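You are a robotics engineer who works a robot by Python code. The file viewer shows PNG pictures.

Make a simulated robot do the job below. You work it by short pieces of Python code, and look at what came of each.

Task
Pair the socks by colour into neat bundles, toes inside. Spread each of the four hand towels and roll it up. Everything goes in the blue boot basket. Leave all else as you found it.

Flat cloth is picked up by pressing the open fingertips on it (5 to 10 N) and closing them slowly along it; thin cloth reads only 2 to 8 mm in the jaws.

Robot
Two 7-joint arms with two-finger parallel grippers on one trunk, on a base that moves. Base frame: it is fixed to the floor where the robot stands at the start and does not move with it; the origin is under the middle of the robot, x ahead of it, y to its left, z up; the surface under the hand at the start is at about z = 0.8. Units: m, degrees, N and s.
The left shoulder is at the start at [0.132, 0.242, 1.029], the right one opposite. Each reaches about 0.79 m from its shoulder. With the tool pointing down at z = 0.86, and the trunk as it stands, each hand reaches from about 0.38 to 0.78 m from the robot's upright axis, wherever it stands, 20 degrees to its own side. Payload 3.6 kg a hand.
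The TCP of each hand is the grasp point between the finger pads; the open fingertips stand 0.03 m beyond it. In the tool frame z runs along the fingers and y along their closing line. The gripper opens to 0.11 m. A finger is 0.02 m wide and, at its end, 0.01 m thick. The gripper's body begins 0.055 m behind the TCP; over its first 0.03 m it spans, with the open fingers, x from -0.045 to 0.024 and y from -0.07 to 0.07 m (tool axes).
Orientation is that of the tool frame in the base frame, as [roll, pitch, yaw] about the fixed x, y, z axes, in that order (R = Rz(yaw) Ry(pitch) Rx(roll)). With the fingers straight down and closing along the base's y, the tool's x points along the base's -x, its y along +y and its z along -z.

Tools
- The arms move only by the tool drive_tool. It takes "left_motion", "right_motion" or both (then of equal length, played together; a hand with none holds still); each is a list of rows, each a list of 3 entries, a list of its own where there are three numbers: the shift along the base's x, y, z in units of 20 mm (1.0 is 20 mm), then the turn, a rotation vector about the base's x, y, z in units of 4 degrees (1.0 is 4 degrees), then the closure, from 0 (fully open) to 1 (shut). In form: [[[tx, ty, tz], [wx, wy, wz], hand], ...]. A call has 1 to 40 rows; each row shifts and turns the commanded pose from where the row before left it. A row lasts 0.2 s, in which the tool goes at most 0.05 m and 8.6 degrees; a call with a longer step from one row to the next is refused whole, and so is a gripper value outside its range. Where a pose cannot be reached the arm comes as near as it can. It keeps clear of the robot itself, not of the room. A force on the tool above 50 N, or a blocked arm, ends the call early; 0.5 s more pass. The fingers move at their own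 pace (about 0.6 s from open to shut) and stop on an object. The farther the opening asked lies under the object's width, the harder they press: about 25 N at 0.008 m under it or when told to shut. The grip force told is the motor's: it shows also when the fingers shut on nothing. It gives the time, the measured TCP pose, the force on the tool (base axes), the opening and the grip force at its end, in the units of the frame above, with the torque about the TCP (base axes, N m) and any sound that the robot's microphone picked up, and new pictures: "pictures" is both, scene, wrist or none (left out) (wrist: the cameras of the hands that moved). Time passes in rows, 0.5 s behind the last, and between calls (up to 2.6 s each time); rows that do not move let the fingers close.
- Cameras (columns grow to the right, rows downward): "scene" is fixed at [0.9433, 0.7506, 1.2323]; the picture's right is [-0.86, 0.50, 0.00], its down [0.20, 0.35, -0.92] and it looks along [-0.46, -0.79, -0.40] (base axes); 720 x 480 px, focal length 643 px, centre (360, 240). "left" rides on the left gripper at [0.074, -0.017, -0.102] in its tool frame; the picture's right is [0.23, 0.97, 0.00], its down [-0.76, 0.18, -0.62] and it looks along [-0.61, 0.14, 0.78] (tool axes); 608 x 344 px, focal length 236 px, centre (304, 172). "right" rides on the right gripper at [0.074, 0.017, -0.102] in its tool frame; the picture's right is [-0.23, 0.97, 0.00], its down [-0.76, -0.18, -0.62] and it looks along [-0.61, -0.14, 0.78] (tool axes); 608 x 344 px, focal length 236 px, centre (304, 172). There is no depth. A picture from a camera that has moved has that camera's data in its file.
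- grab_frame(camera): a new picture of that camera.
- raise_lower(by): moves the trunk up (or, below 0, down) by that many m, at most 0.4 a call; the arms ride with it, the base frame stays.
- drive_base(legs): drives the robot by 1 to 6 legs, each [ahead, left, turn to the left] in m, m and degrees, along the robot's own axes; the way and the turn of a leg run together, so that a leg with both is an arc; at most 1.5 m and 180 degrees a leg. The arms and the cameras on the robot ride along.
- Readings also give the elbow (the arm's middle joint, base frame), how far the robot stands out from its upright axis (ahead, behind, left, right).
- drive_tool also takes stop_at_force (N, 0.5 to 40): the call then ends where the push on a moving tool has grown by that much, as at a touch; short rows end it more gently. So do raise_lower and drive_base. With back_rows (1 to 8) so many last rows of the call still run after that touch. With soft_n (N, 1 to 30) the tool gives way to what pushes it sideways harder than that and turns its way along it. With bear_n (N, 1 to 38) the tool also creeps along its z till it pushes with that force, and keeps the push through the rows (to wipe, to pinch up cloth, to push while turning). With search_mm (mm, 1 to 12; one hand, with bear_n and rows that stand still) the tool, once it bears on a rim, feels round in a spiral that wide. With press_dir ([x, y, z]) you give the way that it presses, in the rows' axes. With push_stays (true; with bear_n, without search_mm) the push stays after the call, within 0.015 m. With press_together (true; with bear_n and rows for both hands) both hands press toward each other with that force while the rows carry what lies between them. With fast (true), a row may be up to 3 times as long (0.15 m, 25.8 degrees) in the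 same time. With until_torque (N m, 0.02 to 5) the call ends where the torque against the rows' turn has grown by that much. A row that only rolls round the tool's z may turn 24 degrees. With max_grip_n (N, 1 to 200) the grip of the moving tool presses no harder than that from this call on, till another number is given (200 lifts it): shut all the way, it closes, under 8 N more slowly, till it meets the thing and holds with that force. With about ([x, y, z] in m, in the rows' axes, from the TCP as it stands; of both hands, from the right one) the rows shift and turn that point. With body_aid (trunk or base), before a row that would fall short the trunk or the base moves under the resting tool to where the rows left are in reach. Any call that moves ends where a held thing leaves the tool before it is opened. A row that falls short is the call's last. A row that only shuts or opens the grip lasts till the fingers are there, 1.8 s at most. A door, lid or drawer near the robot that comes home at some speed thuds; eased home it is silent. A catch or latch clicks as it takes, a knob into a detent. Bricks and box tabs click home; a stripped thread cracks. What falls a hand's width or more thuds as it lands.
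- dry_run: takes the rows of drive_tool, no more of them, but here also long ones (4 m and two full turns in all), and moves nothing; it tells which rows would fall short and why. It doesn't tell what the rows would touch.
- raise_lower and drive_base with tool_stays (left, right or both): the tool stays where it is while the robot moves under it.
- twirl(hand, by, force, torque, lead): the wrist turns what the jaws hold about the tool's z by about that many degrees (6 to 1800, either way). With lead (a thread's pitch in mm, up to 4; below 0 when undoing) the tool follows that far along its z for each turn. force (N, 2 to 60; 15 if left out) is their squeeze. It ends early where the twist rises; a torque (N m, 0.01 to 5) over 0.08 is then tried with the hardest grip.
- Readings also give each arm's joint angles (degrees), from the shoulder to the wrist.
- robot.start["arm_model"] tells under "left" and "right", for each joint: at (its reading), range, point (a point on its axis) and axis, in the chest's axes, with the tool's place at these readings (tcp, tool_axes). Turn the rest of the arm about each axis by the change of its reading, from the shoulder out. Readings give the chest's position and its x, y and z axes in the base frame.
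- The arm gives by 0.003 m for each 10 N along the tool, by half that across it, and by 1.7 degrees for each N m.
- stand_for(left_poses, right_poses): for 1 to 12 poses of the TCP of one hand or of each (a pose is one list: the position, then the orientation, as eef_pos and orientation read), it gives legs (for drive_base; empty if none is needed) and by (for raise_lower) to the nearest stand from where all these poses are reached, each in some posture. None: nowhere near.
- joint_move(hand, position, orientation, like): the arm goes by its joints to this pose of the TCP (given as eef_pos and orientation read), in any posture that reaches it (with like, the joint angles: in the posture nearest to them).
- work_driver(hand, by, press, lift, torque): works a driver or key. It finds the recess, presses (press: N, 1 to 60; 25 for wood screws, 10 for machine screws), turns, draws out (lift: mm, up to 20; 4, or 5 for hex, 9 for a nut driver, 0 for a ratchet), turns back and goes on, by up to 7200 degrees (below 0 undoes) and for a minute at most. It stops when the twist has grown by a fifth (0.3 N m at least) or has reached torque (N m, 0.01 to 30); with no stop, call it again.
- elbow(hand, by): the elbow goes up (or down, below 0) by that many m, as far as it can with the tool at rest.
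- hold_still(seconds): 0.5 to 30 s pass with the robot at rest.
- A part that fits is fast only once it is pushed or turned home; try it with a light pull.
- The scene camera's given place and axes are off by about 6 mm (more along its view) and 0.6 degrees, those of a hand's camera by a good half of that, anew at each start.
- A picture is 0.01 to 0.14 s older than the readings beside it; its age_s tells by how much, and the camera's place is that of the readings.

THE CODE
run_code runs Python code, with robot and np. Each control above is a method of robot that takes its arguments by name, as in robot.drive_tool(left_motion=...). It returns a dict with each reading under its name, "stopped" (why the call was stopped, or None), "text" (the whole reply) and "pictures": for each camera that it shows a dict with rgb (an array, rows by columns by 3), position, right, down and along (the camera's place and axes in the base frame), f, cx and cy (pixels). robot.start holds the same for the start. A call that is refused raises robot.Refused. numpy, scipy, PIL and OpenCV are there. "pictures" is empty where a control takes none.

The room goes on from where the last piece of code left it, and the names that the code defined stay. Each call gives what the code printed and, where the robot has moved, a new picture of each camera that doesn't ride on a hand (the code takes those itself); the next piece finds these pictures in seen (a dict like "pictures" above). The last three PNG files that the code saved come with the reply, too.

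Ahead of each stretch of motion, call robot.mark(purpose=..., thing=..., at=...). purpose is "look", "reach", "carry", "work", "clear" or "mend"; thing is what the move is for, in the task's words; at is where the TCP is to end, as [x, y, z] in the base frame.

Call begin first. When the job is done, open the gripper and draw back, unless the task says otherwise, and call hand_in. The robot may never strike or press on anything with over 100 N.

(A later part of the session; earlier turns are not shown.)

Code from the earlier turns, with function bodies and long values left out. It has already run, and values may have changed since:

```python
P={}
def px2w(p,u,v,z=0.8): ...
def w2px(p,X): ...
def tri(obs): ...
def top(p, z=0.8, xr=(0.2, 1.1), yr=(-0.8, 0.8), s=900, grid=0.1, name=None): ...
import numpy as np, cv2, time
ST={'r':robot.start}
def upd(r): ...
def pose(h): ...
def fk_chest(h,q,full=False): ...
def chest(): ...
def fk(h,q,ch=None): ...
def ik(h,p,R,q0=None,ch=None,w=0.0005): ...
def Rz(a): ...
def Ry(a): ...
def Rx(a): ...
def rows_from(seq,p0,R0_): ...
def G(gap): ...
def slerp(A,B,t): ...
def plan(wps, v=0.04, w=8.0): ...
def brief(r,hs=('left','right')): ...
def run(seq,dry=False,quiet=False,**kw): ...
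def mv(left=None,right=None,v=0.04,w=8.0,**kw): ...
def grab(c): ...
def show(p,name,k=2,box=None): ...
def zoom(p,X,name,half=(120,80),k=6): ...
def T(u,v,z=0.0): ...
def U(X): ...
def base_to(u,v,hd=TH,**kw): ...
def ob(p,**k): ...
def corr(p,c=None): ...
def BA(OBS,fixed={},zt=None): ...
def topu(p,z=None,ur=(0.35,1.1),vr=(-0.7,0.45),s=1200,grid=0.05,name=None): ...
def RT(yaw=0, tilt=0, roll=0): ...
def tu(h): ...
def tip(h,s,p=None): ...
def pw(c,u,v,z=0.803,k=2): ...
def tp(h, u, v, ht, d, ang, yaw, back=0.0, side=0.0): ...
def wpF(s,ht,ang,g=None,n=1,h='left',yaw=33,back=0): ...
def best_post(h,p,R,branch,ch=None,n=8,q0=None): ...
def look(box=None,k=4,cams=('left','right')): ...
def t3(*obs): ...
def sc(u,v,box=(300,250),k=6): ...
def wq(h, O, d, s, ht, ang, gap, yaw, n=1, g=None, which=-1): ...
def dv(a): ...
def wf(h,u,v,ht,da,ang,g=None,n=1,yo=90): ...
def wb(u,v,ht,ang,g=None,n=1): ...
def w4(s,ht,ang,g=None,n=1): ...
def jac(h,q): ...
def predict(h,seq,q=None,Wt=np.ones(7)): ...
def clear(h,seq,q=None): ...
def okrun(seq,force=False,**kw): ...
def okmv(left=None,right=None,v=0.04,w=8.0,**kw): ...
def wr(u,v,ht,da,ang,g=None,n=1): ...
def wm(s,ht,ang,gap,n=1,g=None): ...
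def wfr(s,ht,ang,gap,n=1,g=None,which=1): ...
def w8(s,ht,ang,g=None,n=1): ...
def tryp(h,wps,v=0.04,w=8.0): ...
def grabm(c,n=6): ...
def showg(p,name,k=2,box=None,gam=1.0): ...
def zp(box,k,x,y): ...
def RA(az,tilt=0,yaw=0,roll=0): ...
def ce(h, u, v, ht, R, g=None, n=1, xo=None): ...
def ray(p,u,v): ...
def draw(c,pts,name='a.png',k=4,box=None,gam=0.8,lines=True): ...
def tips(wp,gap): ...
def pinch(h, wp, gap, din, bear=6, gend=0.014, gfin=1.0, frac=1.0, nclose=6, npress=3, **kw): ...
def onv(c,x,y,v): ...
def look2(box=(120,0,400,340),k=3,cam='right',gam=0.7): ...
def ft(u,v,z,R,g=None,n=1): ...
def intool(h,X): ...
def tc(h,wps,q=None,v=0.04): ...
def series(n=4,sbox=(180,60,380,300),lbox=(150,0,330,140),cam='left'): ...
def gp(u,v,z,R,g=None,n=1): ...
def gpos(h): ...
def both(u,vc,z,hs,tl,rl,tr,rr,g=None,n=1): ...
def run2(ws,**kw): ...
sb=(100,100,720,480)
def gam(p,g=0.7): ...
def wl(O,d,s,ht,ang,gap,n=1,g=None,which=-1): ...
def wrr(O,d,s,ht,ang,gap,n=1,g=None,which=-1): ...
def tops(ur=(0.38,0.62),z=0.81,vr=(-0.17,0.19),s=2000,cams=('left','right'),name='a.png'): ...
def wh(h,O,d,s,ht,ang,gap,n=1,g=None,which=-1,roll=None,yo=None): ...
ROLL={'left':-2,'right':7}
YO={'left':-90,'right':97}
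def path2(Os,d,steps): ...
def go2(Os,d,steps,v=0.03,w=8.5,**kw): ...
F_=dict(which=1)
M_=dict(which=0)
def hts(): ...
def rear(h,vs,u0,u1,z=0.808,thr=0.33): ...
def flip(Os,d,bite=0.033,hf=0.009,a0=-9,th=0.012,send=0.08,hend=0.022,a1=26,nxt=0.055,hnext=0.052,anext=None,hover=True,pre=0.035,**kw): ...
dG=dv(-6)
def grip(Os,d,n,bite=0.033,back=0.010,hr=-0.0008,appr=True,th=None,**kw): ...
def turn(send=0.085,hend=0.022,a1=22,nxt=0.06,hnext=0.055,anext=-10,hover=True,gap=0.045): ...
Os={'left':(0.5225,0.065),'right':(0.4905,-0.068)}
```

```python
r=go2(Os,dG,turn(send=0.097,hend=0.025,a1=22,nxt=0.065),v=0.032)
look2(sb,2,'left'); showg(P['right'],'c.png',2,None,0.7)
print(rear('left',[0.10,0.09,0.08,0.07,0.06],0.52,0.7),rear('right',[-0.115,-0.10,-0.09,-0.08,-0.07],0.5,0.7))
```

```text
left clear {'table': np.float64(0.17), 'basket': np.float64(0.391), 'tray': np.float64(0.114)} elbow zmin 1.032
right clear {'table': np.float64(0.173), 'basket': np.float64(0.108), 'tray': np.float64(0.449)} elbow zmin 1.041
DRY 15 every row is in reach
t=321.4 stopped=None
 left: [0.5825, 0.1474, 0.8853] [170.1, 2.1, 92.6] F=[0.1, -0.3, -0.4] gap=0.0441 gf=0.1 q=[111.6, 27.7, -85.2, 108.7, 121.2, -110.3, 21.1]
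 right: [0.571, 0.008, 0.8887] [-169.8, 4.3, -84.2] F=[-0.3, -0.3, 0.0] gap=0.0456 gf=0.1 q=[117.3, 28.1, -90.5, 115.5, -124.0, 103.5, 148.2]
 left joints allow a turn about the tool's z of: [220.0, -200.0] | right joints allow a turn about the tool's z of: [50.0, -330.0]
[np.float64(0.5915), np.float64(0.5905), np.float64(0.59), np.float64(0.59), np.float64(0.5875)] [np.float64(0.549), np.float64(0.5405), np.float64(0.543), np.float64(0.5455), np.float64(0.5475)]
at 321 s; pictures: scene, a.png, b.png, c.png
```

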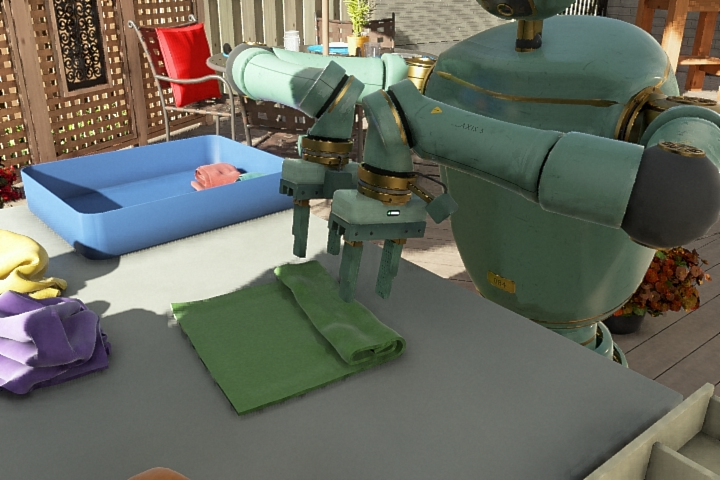

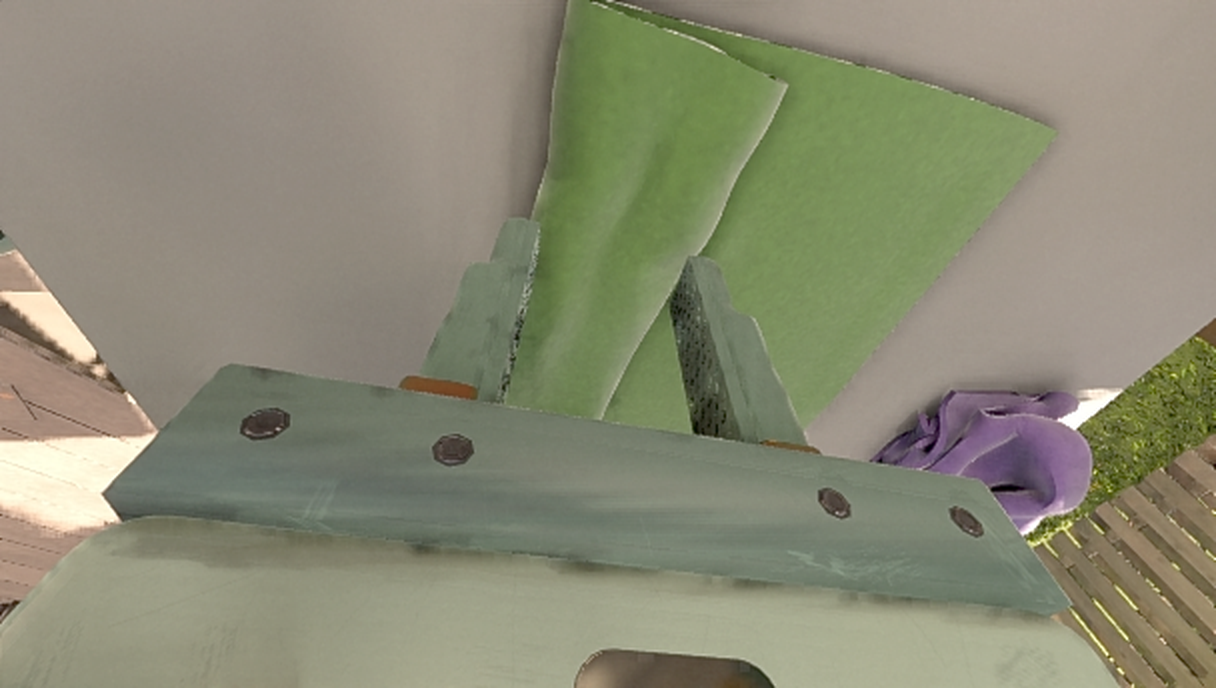

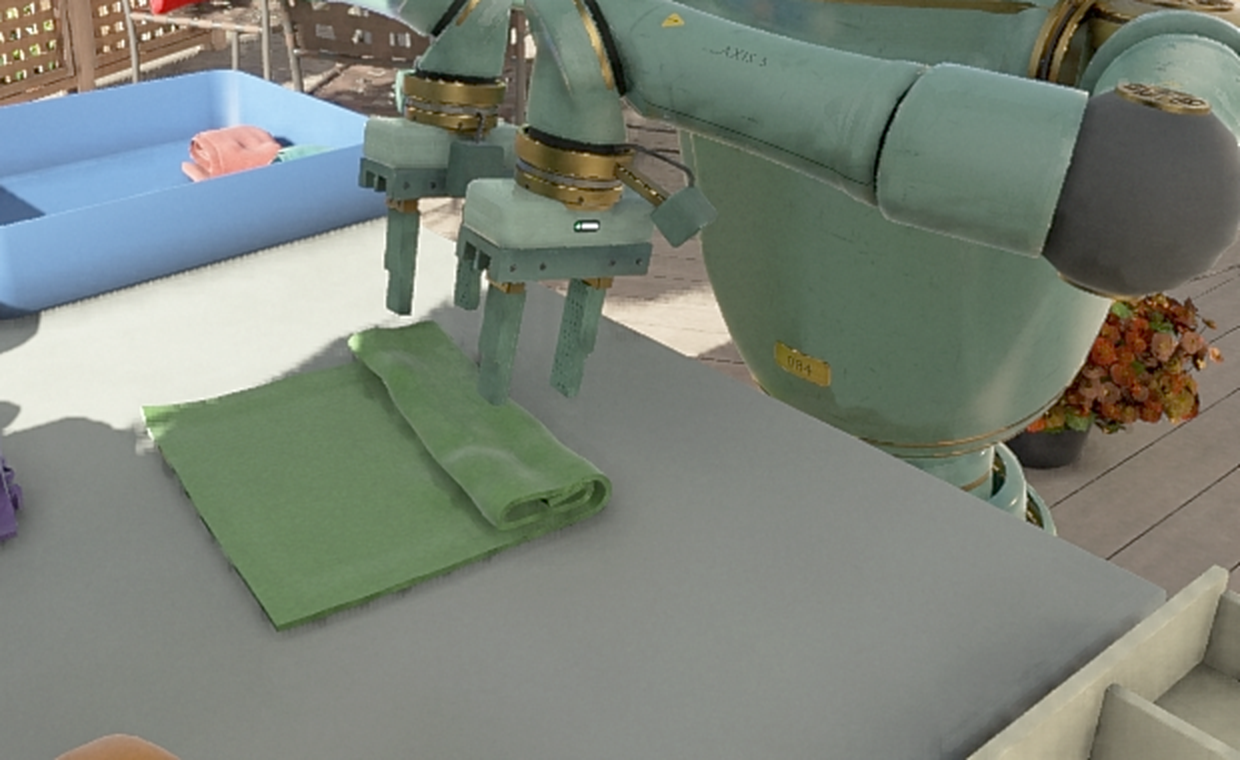

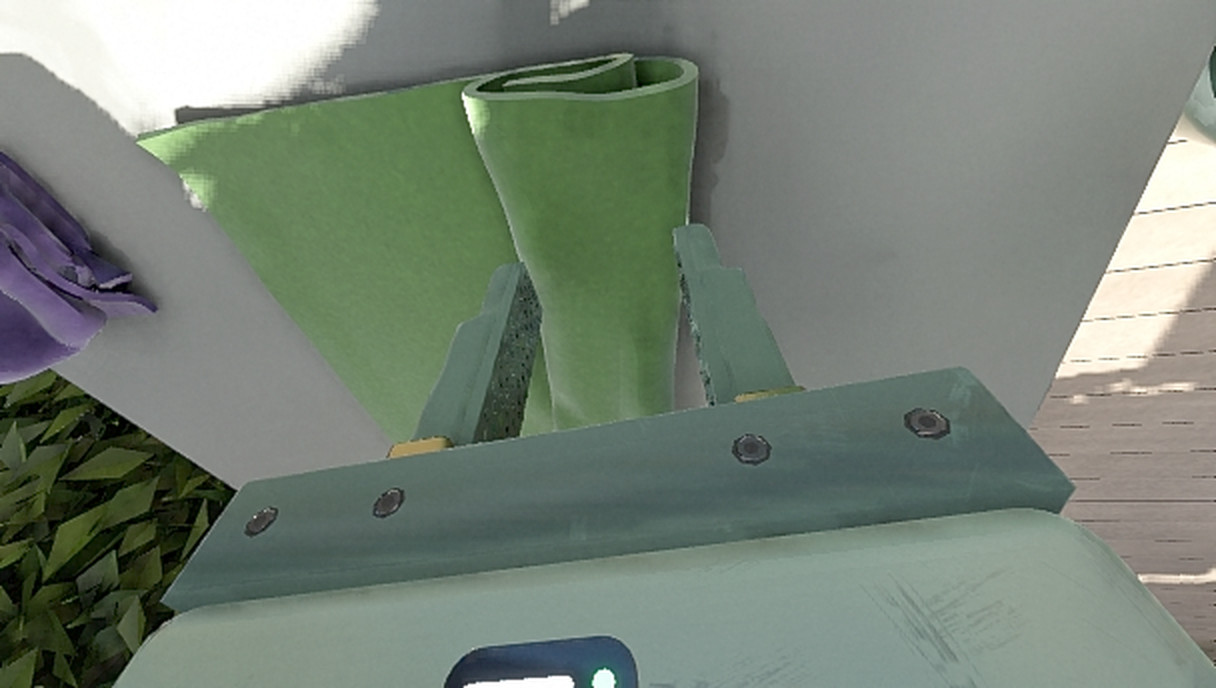

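```python
dG=dv(-7)
Os={'left':(0.588,0.058),'right':(0.5455,-0.076)}
robot.mark(purpose='work',thing='green hand towel (roll)',at=list(map(float,T(0.67,0.05,0.85))))
r=go2(Os,dG,grip(Os,dG,4,bite=0.036),v=0.032); hts()
look2(sb,2,'left'); showg(P['right'],'c.png',2,None,0.7)
```

```text
left clear {'table': np.float64(0.142), 'basket': np.float64(0.403), 'tray': np.float64(0.084)} elbow zmin 1.002
right clear {'table': np.float64(0.157), 'basket': np.float64(0.108), 'tray': np.float64(0.438)} elbow zmin 1.046
DRY 9 every row is in reach
t=323.4 stopped=None
 left: [0.5893, 0.1466, 0.8388] [159.2, 1.7, 91.8] F=[-0.6, -0.4, 2.6] gap=0.0122 gf=10.3 q=[103.7, 29.2, -86.9, 115.5, 99.8, -105.5, 23.4]
 right: [0.5668, 0.0041, 0.8413] [-159.0, 4.1, -85.6] F=[-1.5, 0.4, 4.6] gap=0.013 gf=12.8 q=[114.3, 28.0, -97.9, 124.1, -140.8, 99.8, 162.2]
 left joints allow a turn about the tool's z of: [200.0, -150.0] | right joints allow a turn about the tool's z of: [30.0, -360.0]
left rear [0.6094 0.0554 0.0076] front [0.6207 0.0541 0.0119]
right rear [ 0.5659 -0.0789  0.007 ] front [ 0.5779 -0.0801  0.0117]
at 323 s; pictures: scene, a.png, b.png, c.png
```

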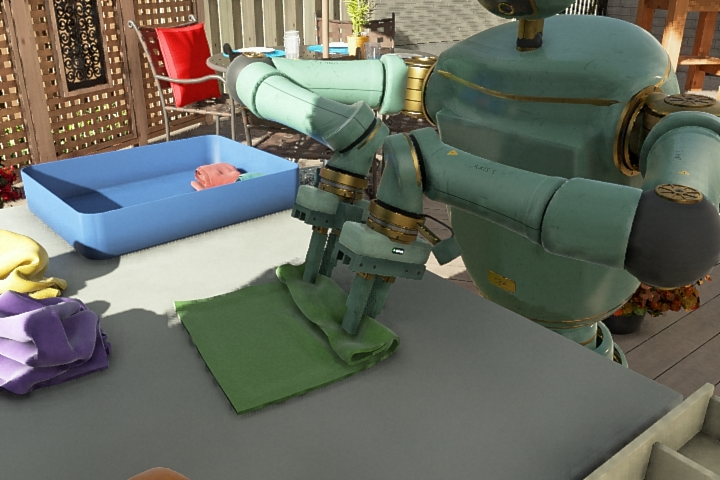

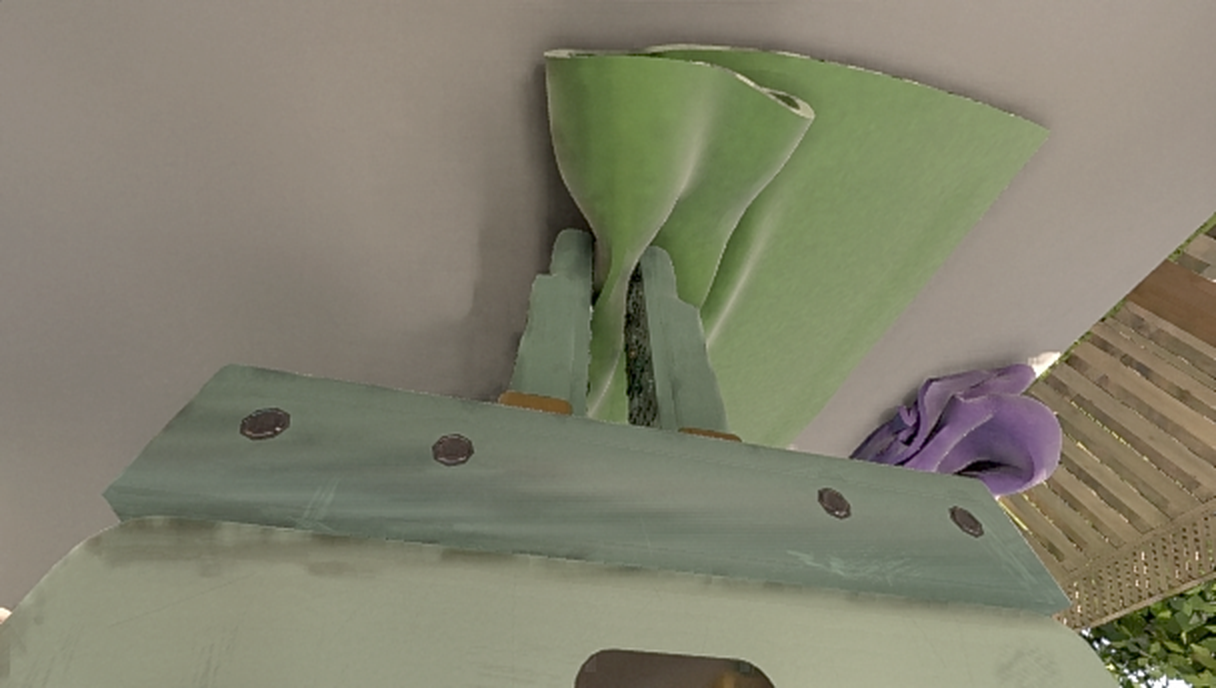

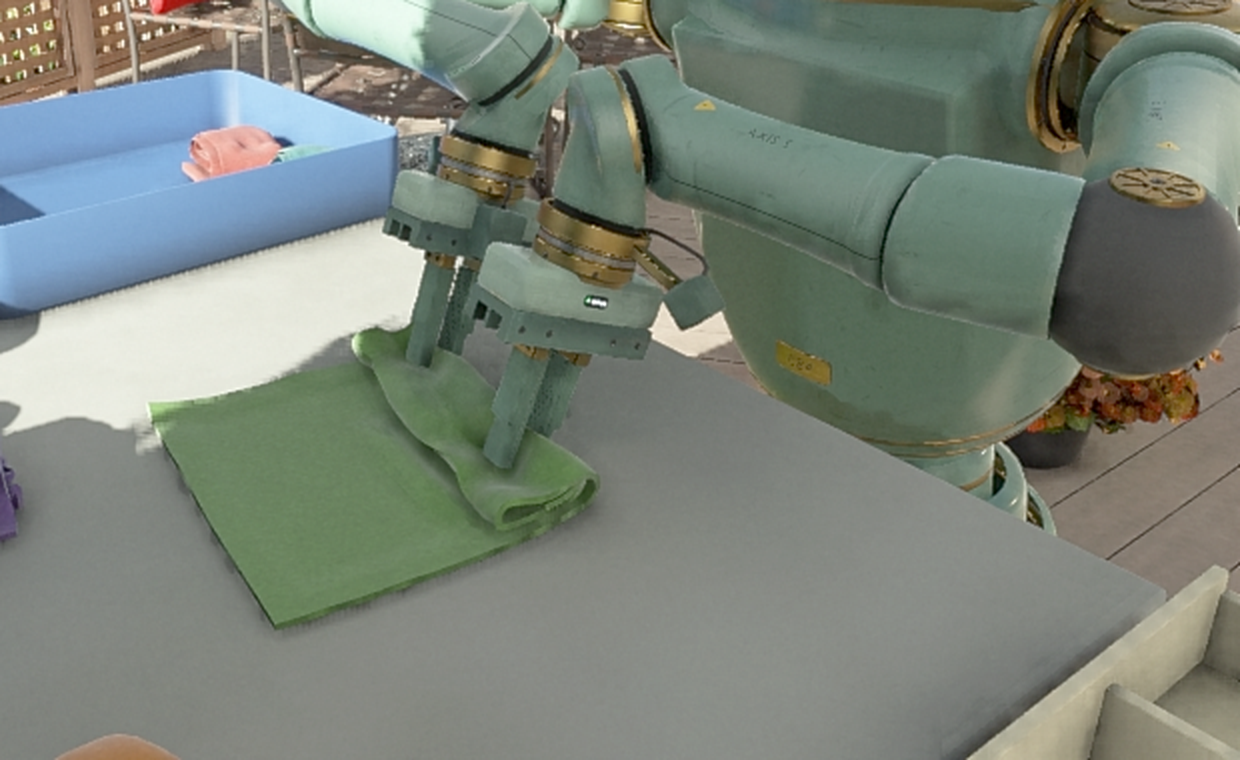

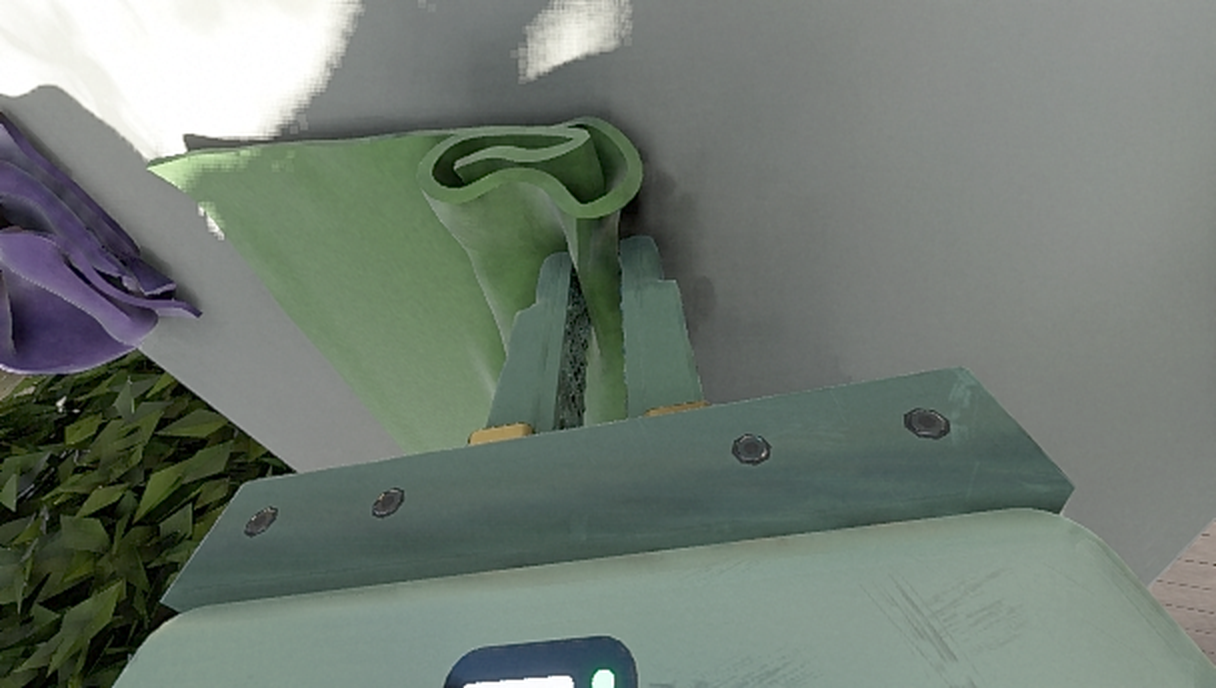

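```python
r=go2(Os,dG,turn(send=0.088,hend=0.03,a1=20,nxt=0.062,hnext=0.06,anext=-14),v=0.032)
look2(sb,2,'left'); showg(P['right'],'c.png',2,None,0.7)
print(rear('left',[0.09,0.08,0.07,0.06,0.05],0.56,0.75),rear('right',[-0.12,-0.11,-0.10,-0.09,-0.08],0.54,0.75))
```

```text
left clear {'table': np.float64(0.167), 'basket': np.float64(0.386), 'tray': np.float64(0.112)} elbow zmin 1.027
right clear {'table': np.float64(0.181), 'basket': np.float64(0.12), 'tray': np.float64(0.455)} elbow zmin 1.053
DRY 15 every row is in reach
t=327.1 stopped=None
 left: [0.6437, 0.1479, 0.8892] [165.7, 1.9, 91.5] F=[0.3, -0.1, -0.5] gap=0.0462 gf=0.2 q=[111.8, 23.9, -86.0, 96.7, 114.8, -105.8, 9.8]
 right: [0.6224, 0.0052, 0.8933] [-165.5, 4.1, -85.8] F=[0.0, -0.6, 0.4] gap=0.0435 gf=0.0 q=[119.2, 27.9, -93.6, 108.1, -125.4, 99.9, 144.6]
 left joints allow a turn about the tool's z of: [200.0, -200.0] | right joints allow a turn about the tool's z of: [50.0, -320.0]
[np.float64(0.6445), np.float64(0.643), np.float64(0.642), np.float64(0.641), np.float64(0.64)] [np.float64(0.607), np.float64(0.5985), np.float64(0.599), np.float64(0.6015), np.float64(0.603)]
at 327 s; pictures: scene, a.png, b.png, c.png
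```

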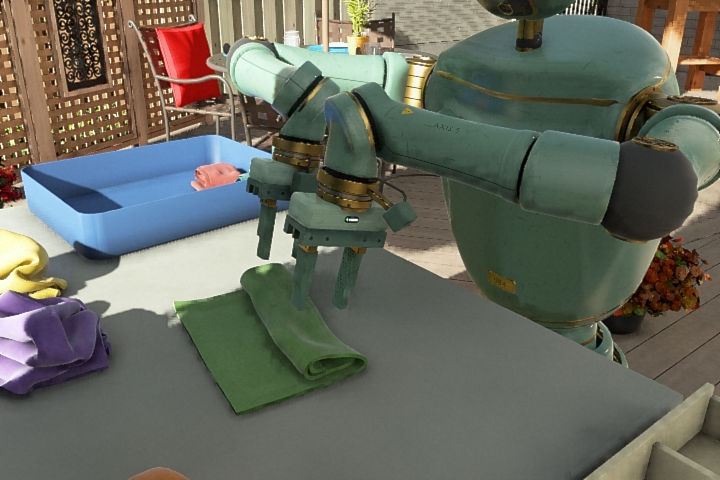

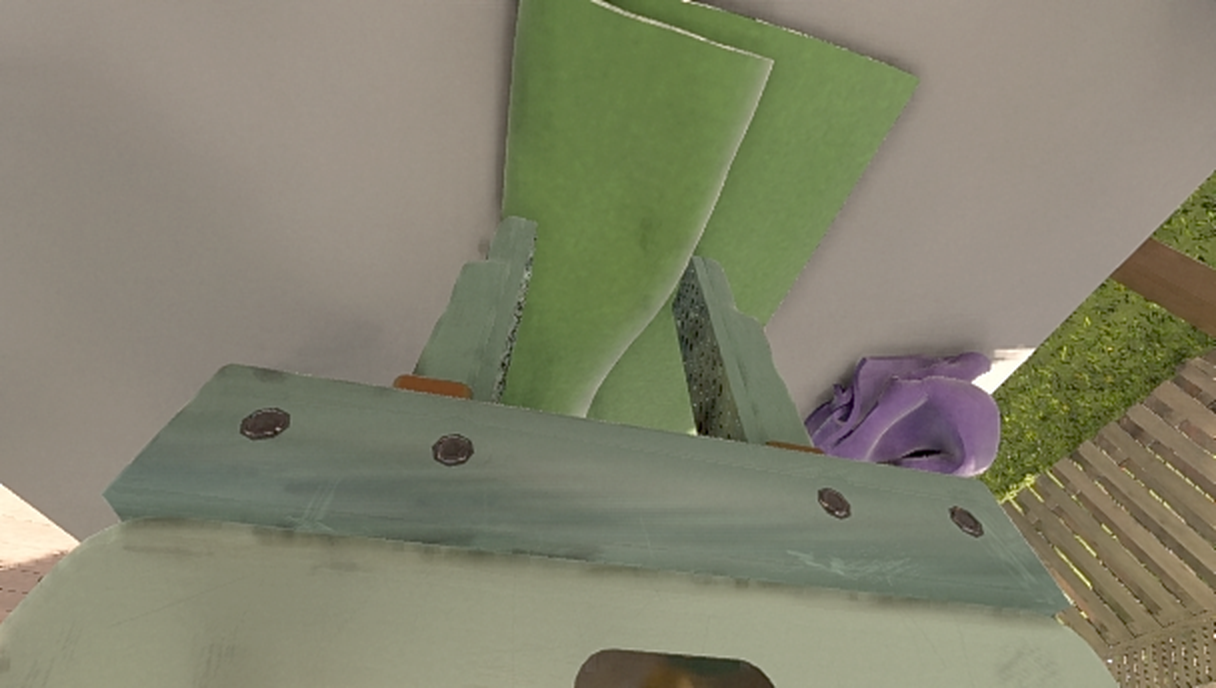

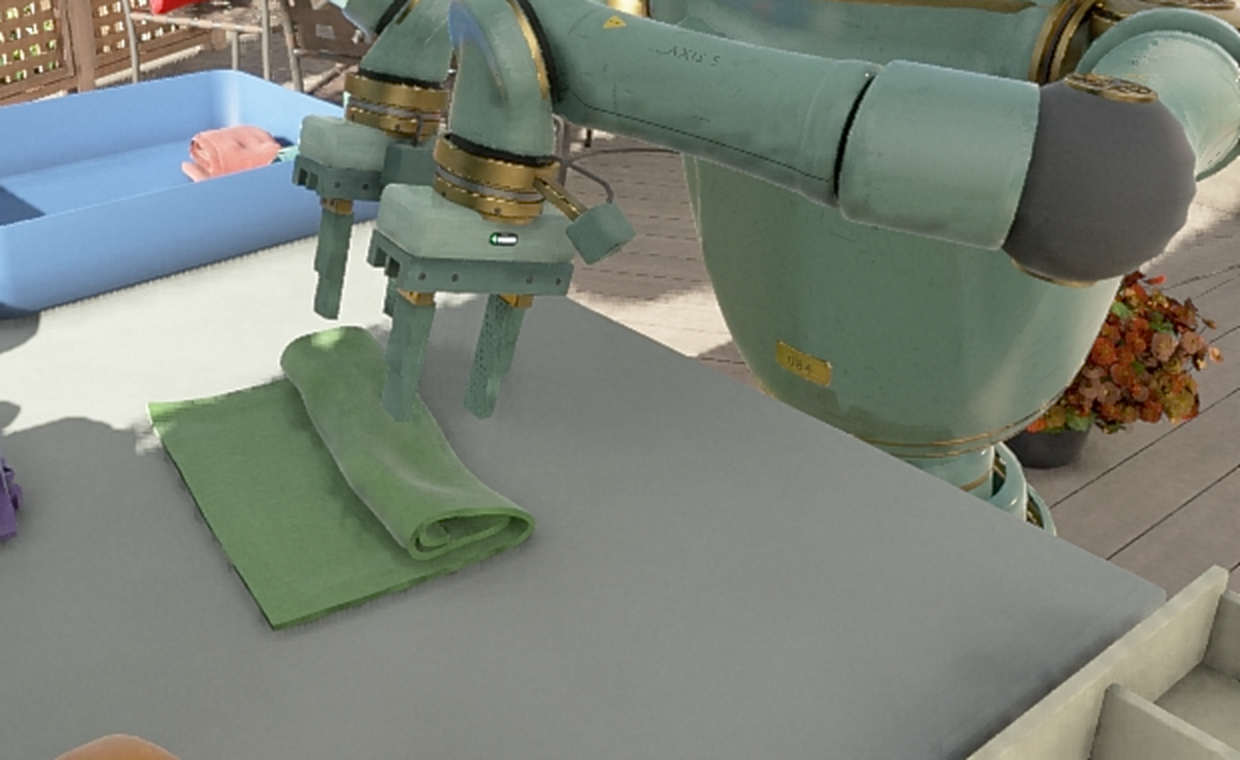

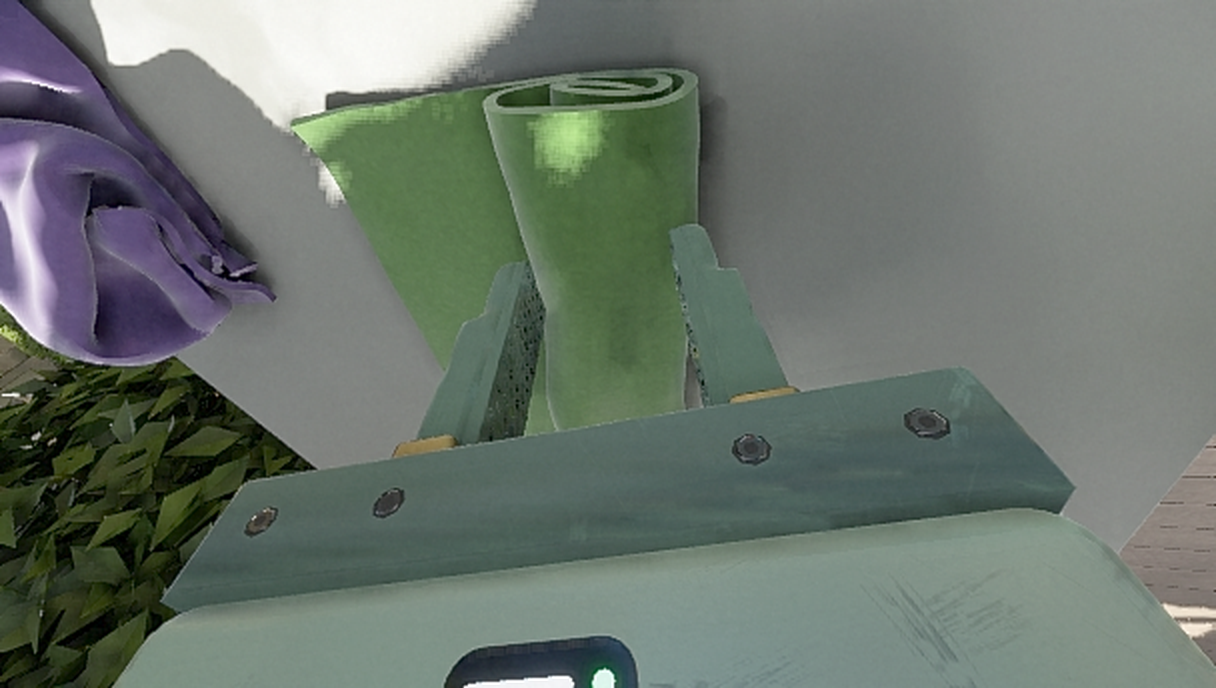

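```python
def go2x(Os,d,steps,extra=None,s0=0.03,s1=0.09,v=0.032,**kw):
    W={}
    for h in Os:
        e=(extra or {}).get(h,0)
        W[h]=[wh(h,Os[h],d,st[0]+e*np.clip((st[0]-s0)/(s1-s0),0,1),*st[1:5],**(st[5] if len(st)>5 else {})) for st in steps]
    return okmv(left=W.get('left'),right=W.get('right'),v=v,w=8.5,**kw)
Os={'left':(0.640,0.052),'right':(0.602,-0.083)}
robot.mark(purpose='work',thing='green hand towel (roll)',at=list(map(float,T(0.73,0.04,0.86))))
r=go2(Os,dG,grip(Os,dG,5,bite=0.04,th=0.018),v=0.032); hts()
if r and min(r['left_grip_force'],r['right_grip_force'])>3:
    r=go2x(Os,dG,turn(send=0.09,hend=0.032,a1=9,hover=False)+[(0.11,0.075,-8,0.05,2,M_)],extra={'right':0.012})
look2(sb,2,'left'); showg(P['right'],'c.png',2,None,0.7)
```

```text
left clear {'table': np.float64(0.147), 'basket': np.float64(0.397), 'tray': np.float64(0.093)} elbow zmin 1.007
right clear {'table': np.float64(0.155), 'basket': np.float64(0.112), 'tray': np.float64(0.443)} elbow zmin 1.051
DRY 9 every row is in reach
t=329.0 stopped=None
 left: [0.6431, 0.1489, 0.8408] [156.3, 2.1, 91.5] F=[-0.8, -1.1, 2.5] gap=0.0132 gf=9.2 q=[104.5, 26.8, -87.5, 104.9, 95.2, -98.8, 13.2]
 right: [0.6256, 0.0066, 0.8446] [-156.0, 4.0, -85.2] F=[-1.7, 0.2, 6.9] gap=0.0143 gf=9.8 q=[115.5, 28.0, -99.6, 114.3, -139.6, 93.9, 156.1]
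 left joints allow a turn about the tool's z of: [180.0, -160.0] | right joints allow a turn about the tool's z of: [30.0, -350.0]
left rear [0.664  0.0492 0.0097] front [0.676  0.0479 0.015 ]
right rear [ 0.6254 -0.0853  0.0104] front [ 0.6384 -0.0866  0.0162]
left clear {'table': np.float64(0.168), 'basket': np.float64(0.389), 'tray': np.float64(0.118)} elbow zmin 1.029
right clear {'table': np.float64(0.187), 'basket': np.float64(0.124), 'tray': np.float64(0.459)} elbow zmin 1.061
DRY 12 every row is in reach
t=332.0 stopped=None
 left: [0.7322, 0.151, 0.9051] [171.9, 1.8, 91.8] F=[0.2, -0.2, -0.2] gap=0.0498 gf=0.1 q=[113.5, 9.6, -85.4, 59.7, 122.5, -109.6, -10.8]
 right: [0.727, 0.0084, 0.9073] [-171.9, 4.3, -85.7] F=[-0.3, -0.1, 0.2] gap=0.0502 gf=0.0 q=[120.3, 19.1, -96.4, 74.4, -114.0, 99.5, 118.6]
 left joints allow a turn about the tool's z of: [170.0, -210.0] | right joints allow a turn about the tool's z of: [70.0, -290.0]
at 332 s; pictures: scene, a.png, b.png, c.png
```

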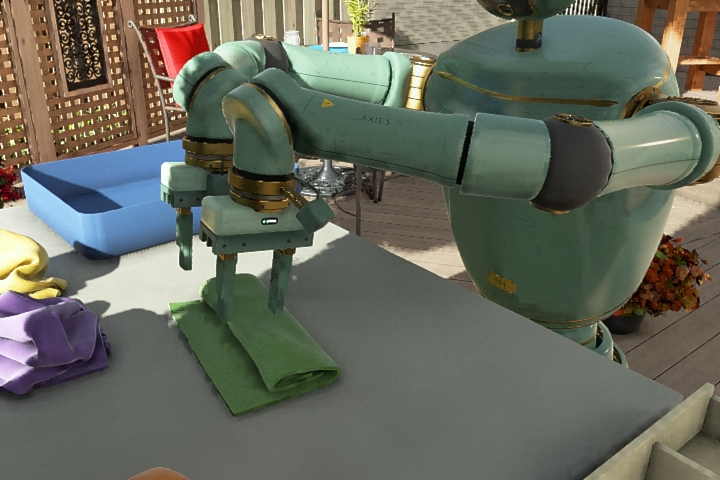

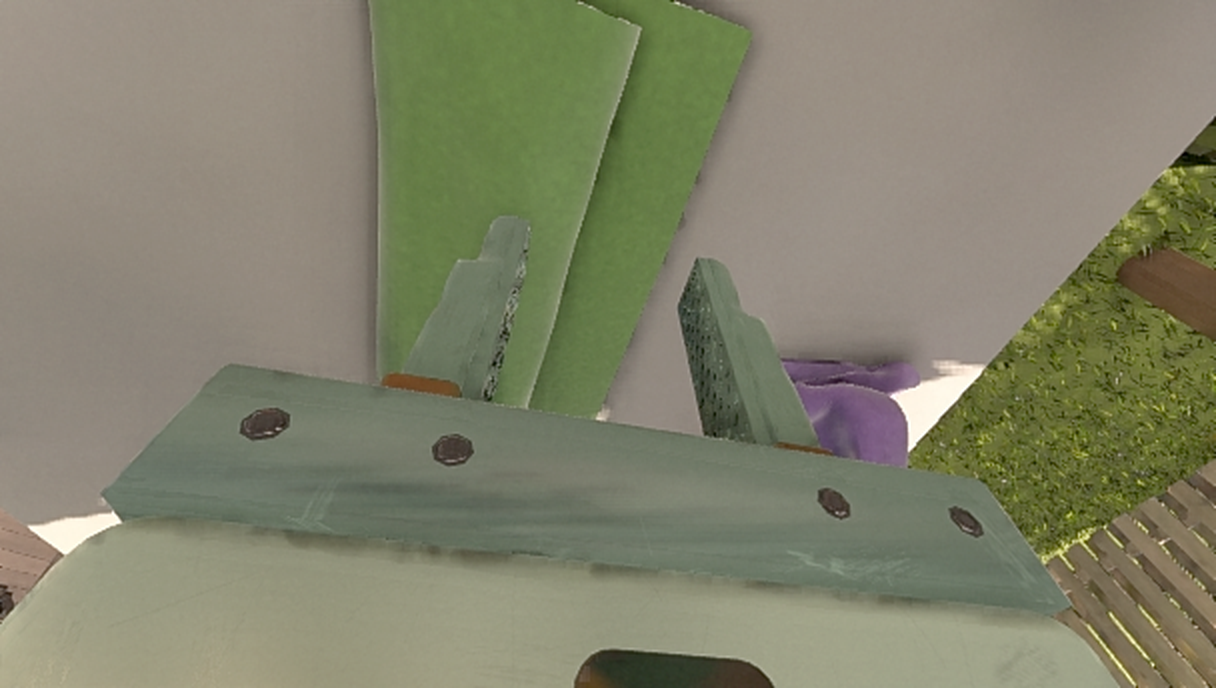

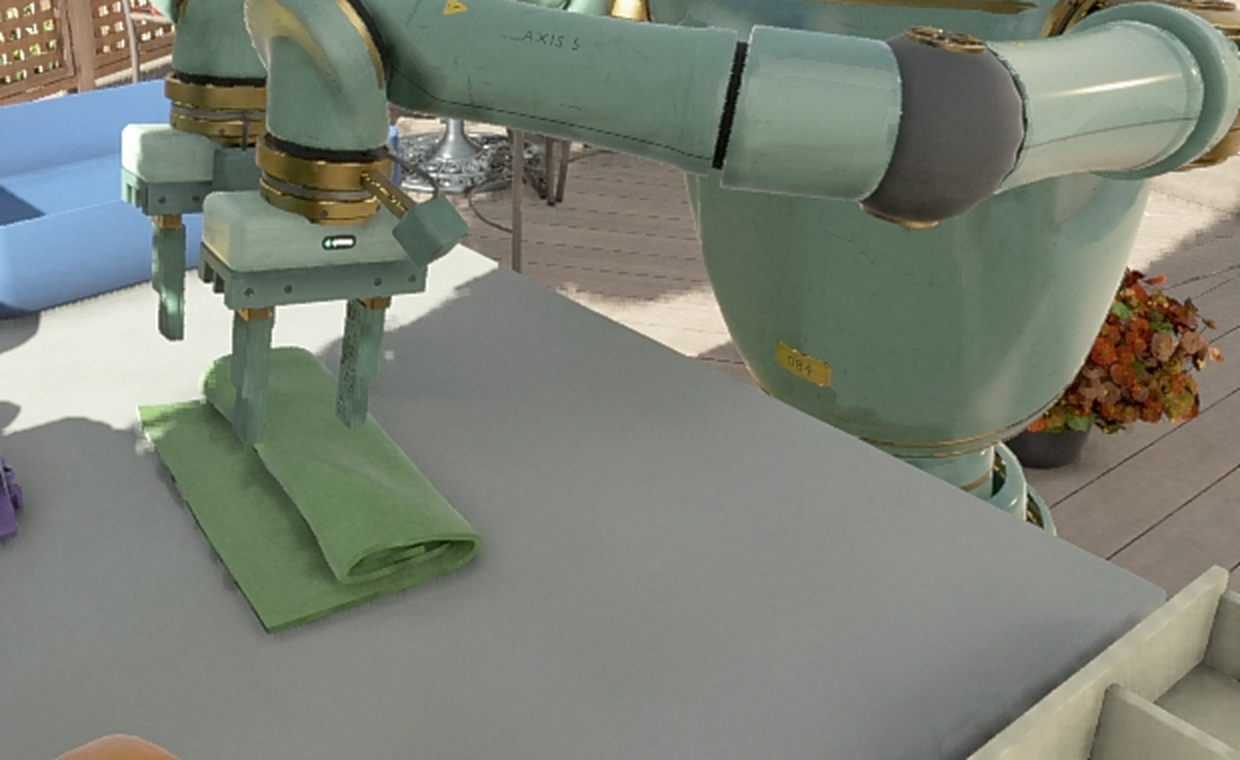

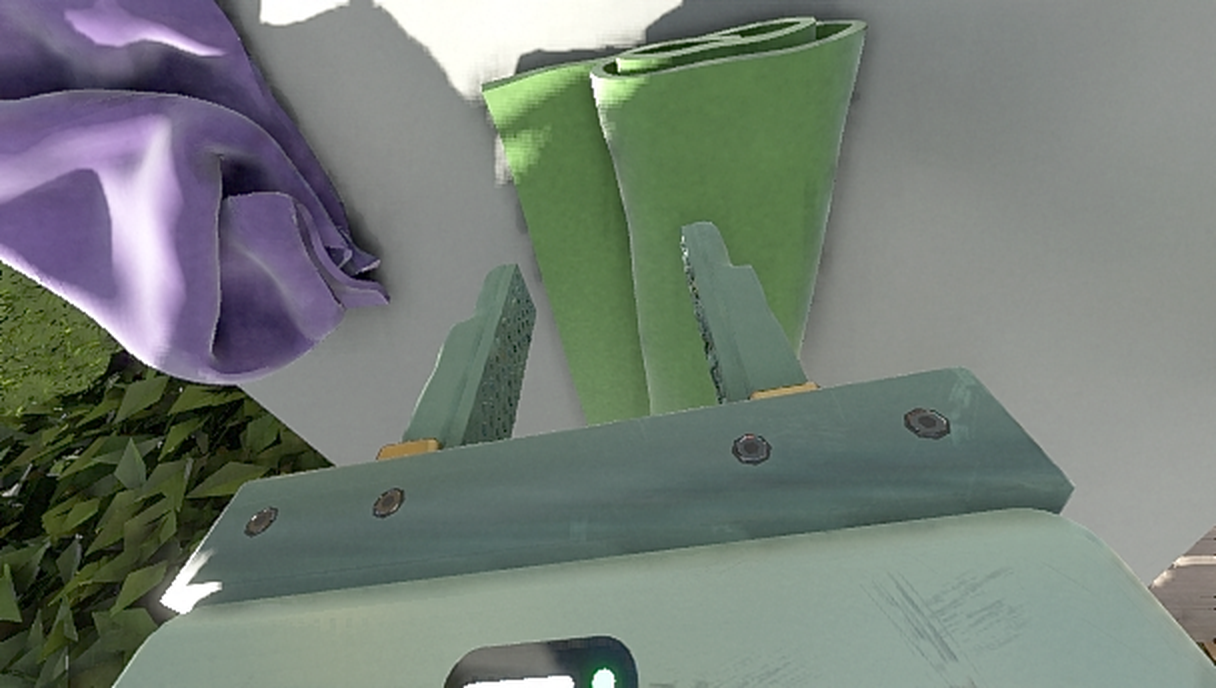

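```python
for c,pts in [('left',[(750,35),(690,0),(660,280)]),('right',[(483,90),(590,62),(560,330)])]:
    for p in pts: print(c,p,pw(c,*p,0.805).round(3))
print(pw('left',640,28,0.82).round(3),pw('right',592,73,0.82).round(3))
for c in ['scene','left','right']: P[c]=grabm(c,3)
tops((0.62,0.86),0.806)
```

```text
left (750, 35) [0.81  0.095 0.805]
left (690, 0) [0.784 0.103 0.805]
left (660, 280) [ 0.795 -0.013  0.805]
right (483, 90) [ 0.767 -0.142  0.805]
right (590, 62) [ 0.725 -0.139  0.805]
right (560, 330) [ 0.786 -0.019  0.805]
[0.765 0.095 0.82 ] [ 0.722 -0.138  0.82 ]
at 332 s; pictures: a.png
```

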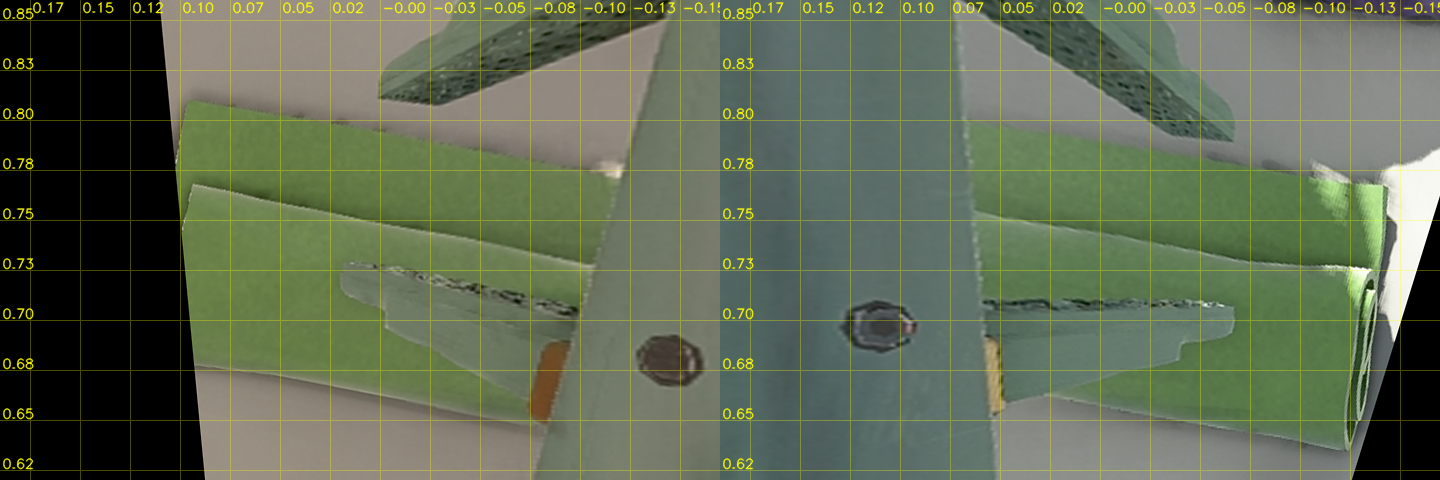

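```python
CL=np.array([0.81,0.095]); CR=np.array([0.767,-0.142]); dL=dv(36); dR=dv(-50)
def cp(h,C,d,roll,steps): return [wh(h,C,d,*st[:5],**{**dict(roll=roll,yo=-90 if h=='left' else 90),**(st[5] if len(st)>5 else {})}) for st in steps]
app=[(-0.033,0.045,5,0.042,3),(-0.033,0.004,5,0.042,3)]
Lw=cp('left',CL,dL,-18,app); Rw=cp('right',CR,dR,14,app)
robot.mark(purpose='mend',thing='green hand towel (roll too slack)',at=list(map(float,Lw[-1][0])))
r=okmv(left=Lw,right=Rw,v=0.035)
look2(sb,2,'left'); showg(P['right'],'c.png',2,None,0.7)
```

```text
left clear {'table': np.float64(0.15), 'basket': np.float64(0.425), 'tray': np.float64(0.124)} elbow zmin 1.01
right clear {'table': np.float64(0.16), 'basket': np.float64(0.086), 'tray': np.float64(0.498)} elbow zmin 1.02
DRY 9 every row is in reach
t=334.2 stopped=None
 left: [0.7729, 0.2148, 0.833] [-174.8, 17.9, 134.2] F=[-0.2, -0.5, -0.6] gap=0.0437 gf=0.1 q=[103.7, 14.4, -81.0, 45.7, 121.2, -93.3, 2.8]
 right: [0.7684, -0.0248, 0.838] [175.1, 14.2, -131.2] F=[1.4, 0.5, 2.6] gap=0.0433 gf=0.2 q=[106.9, 24.0, -88.1, 67.0, -114.4, 91.0, 154.3]
 left joints allow a turn about the tool's z of: [180.0, -180.0] | right joints allow a turn about the tool's z of: [20.0, -330.0]
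at 334 s; pictures: scene, a.png, b.png, c.png
```

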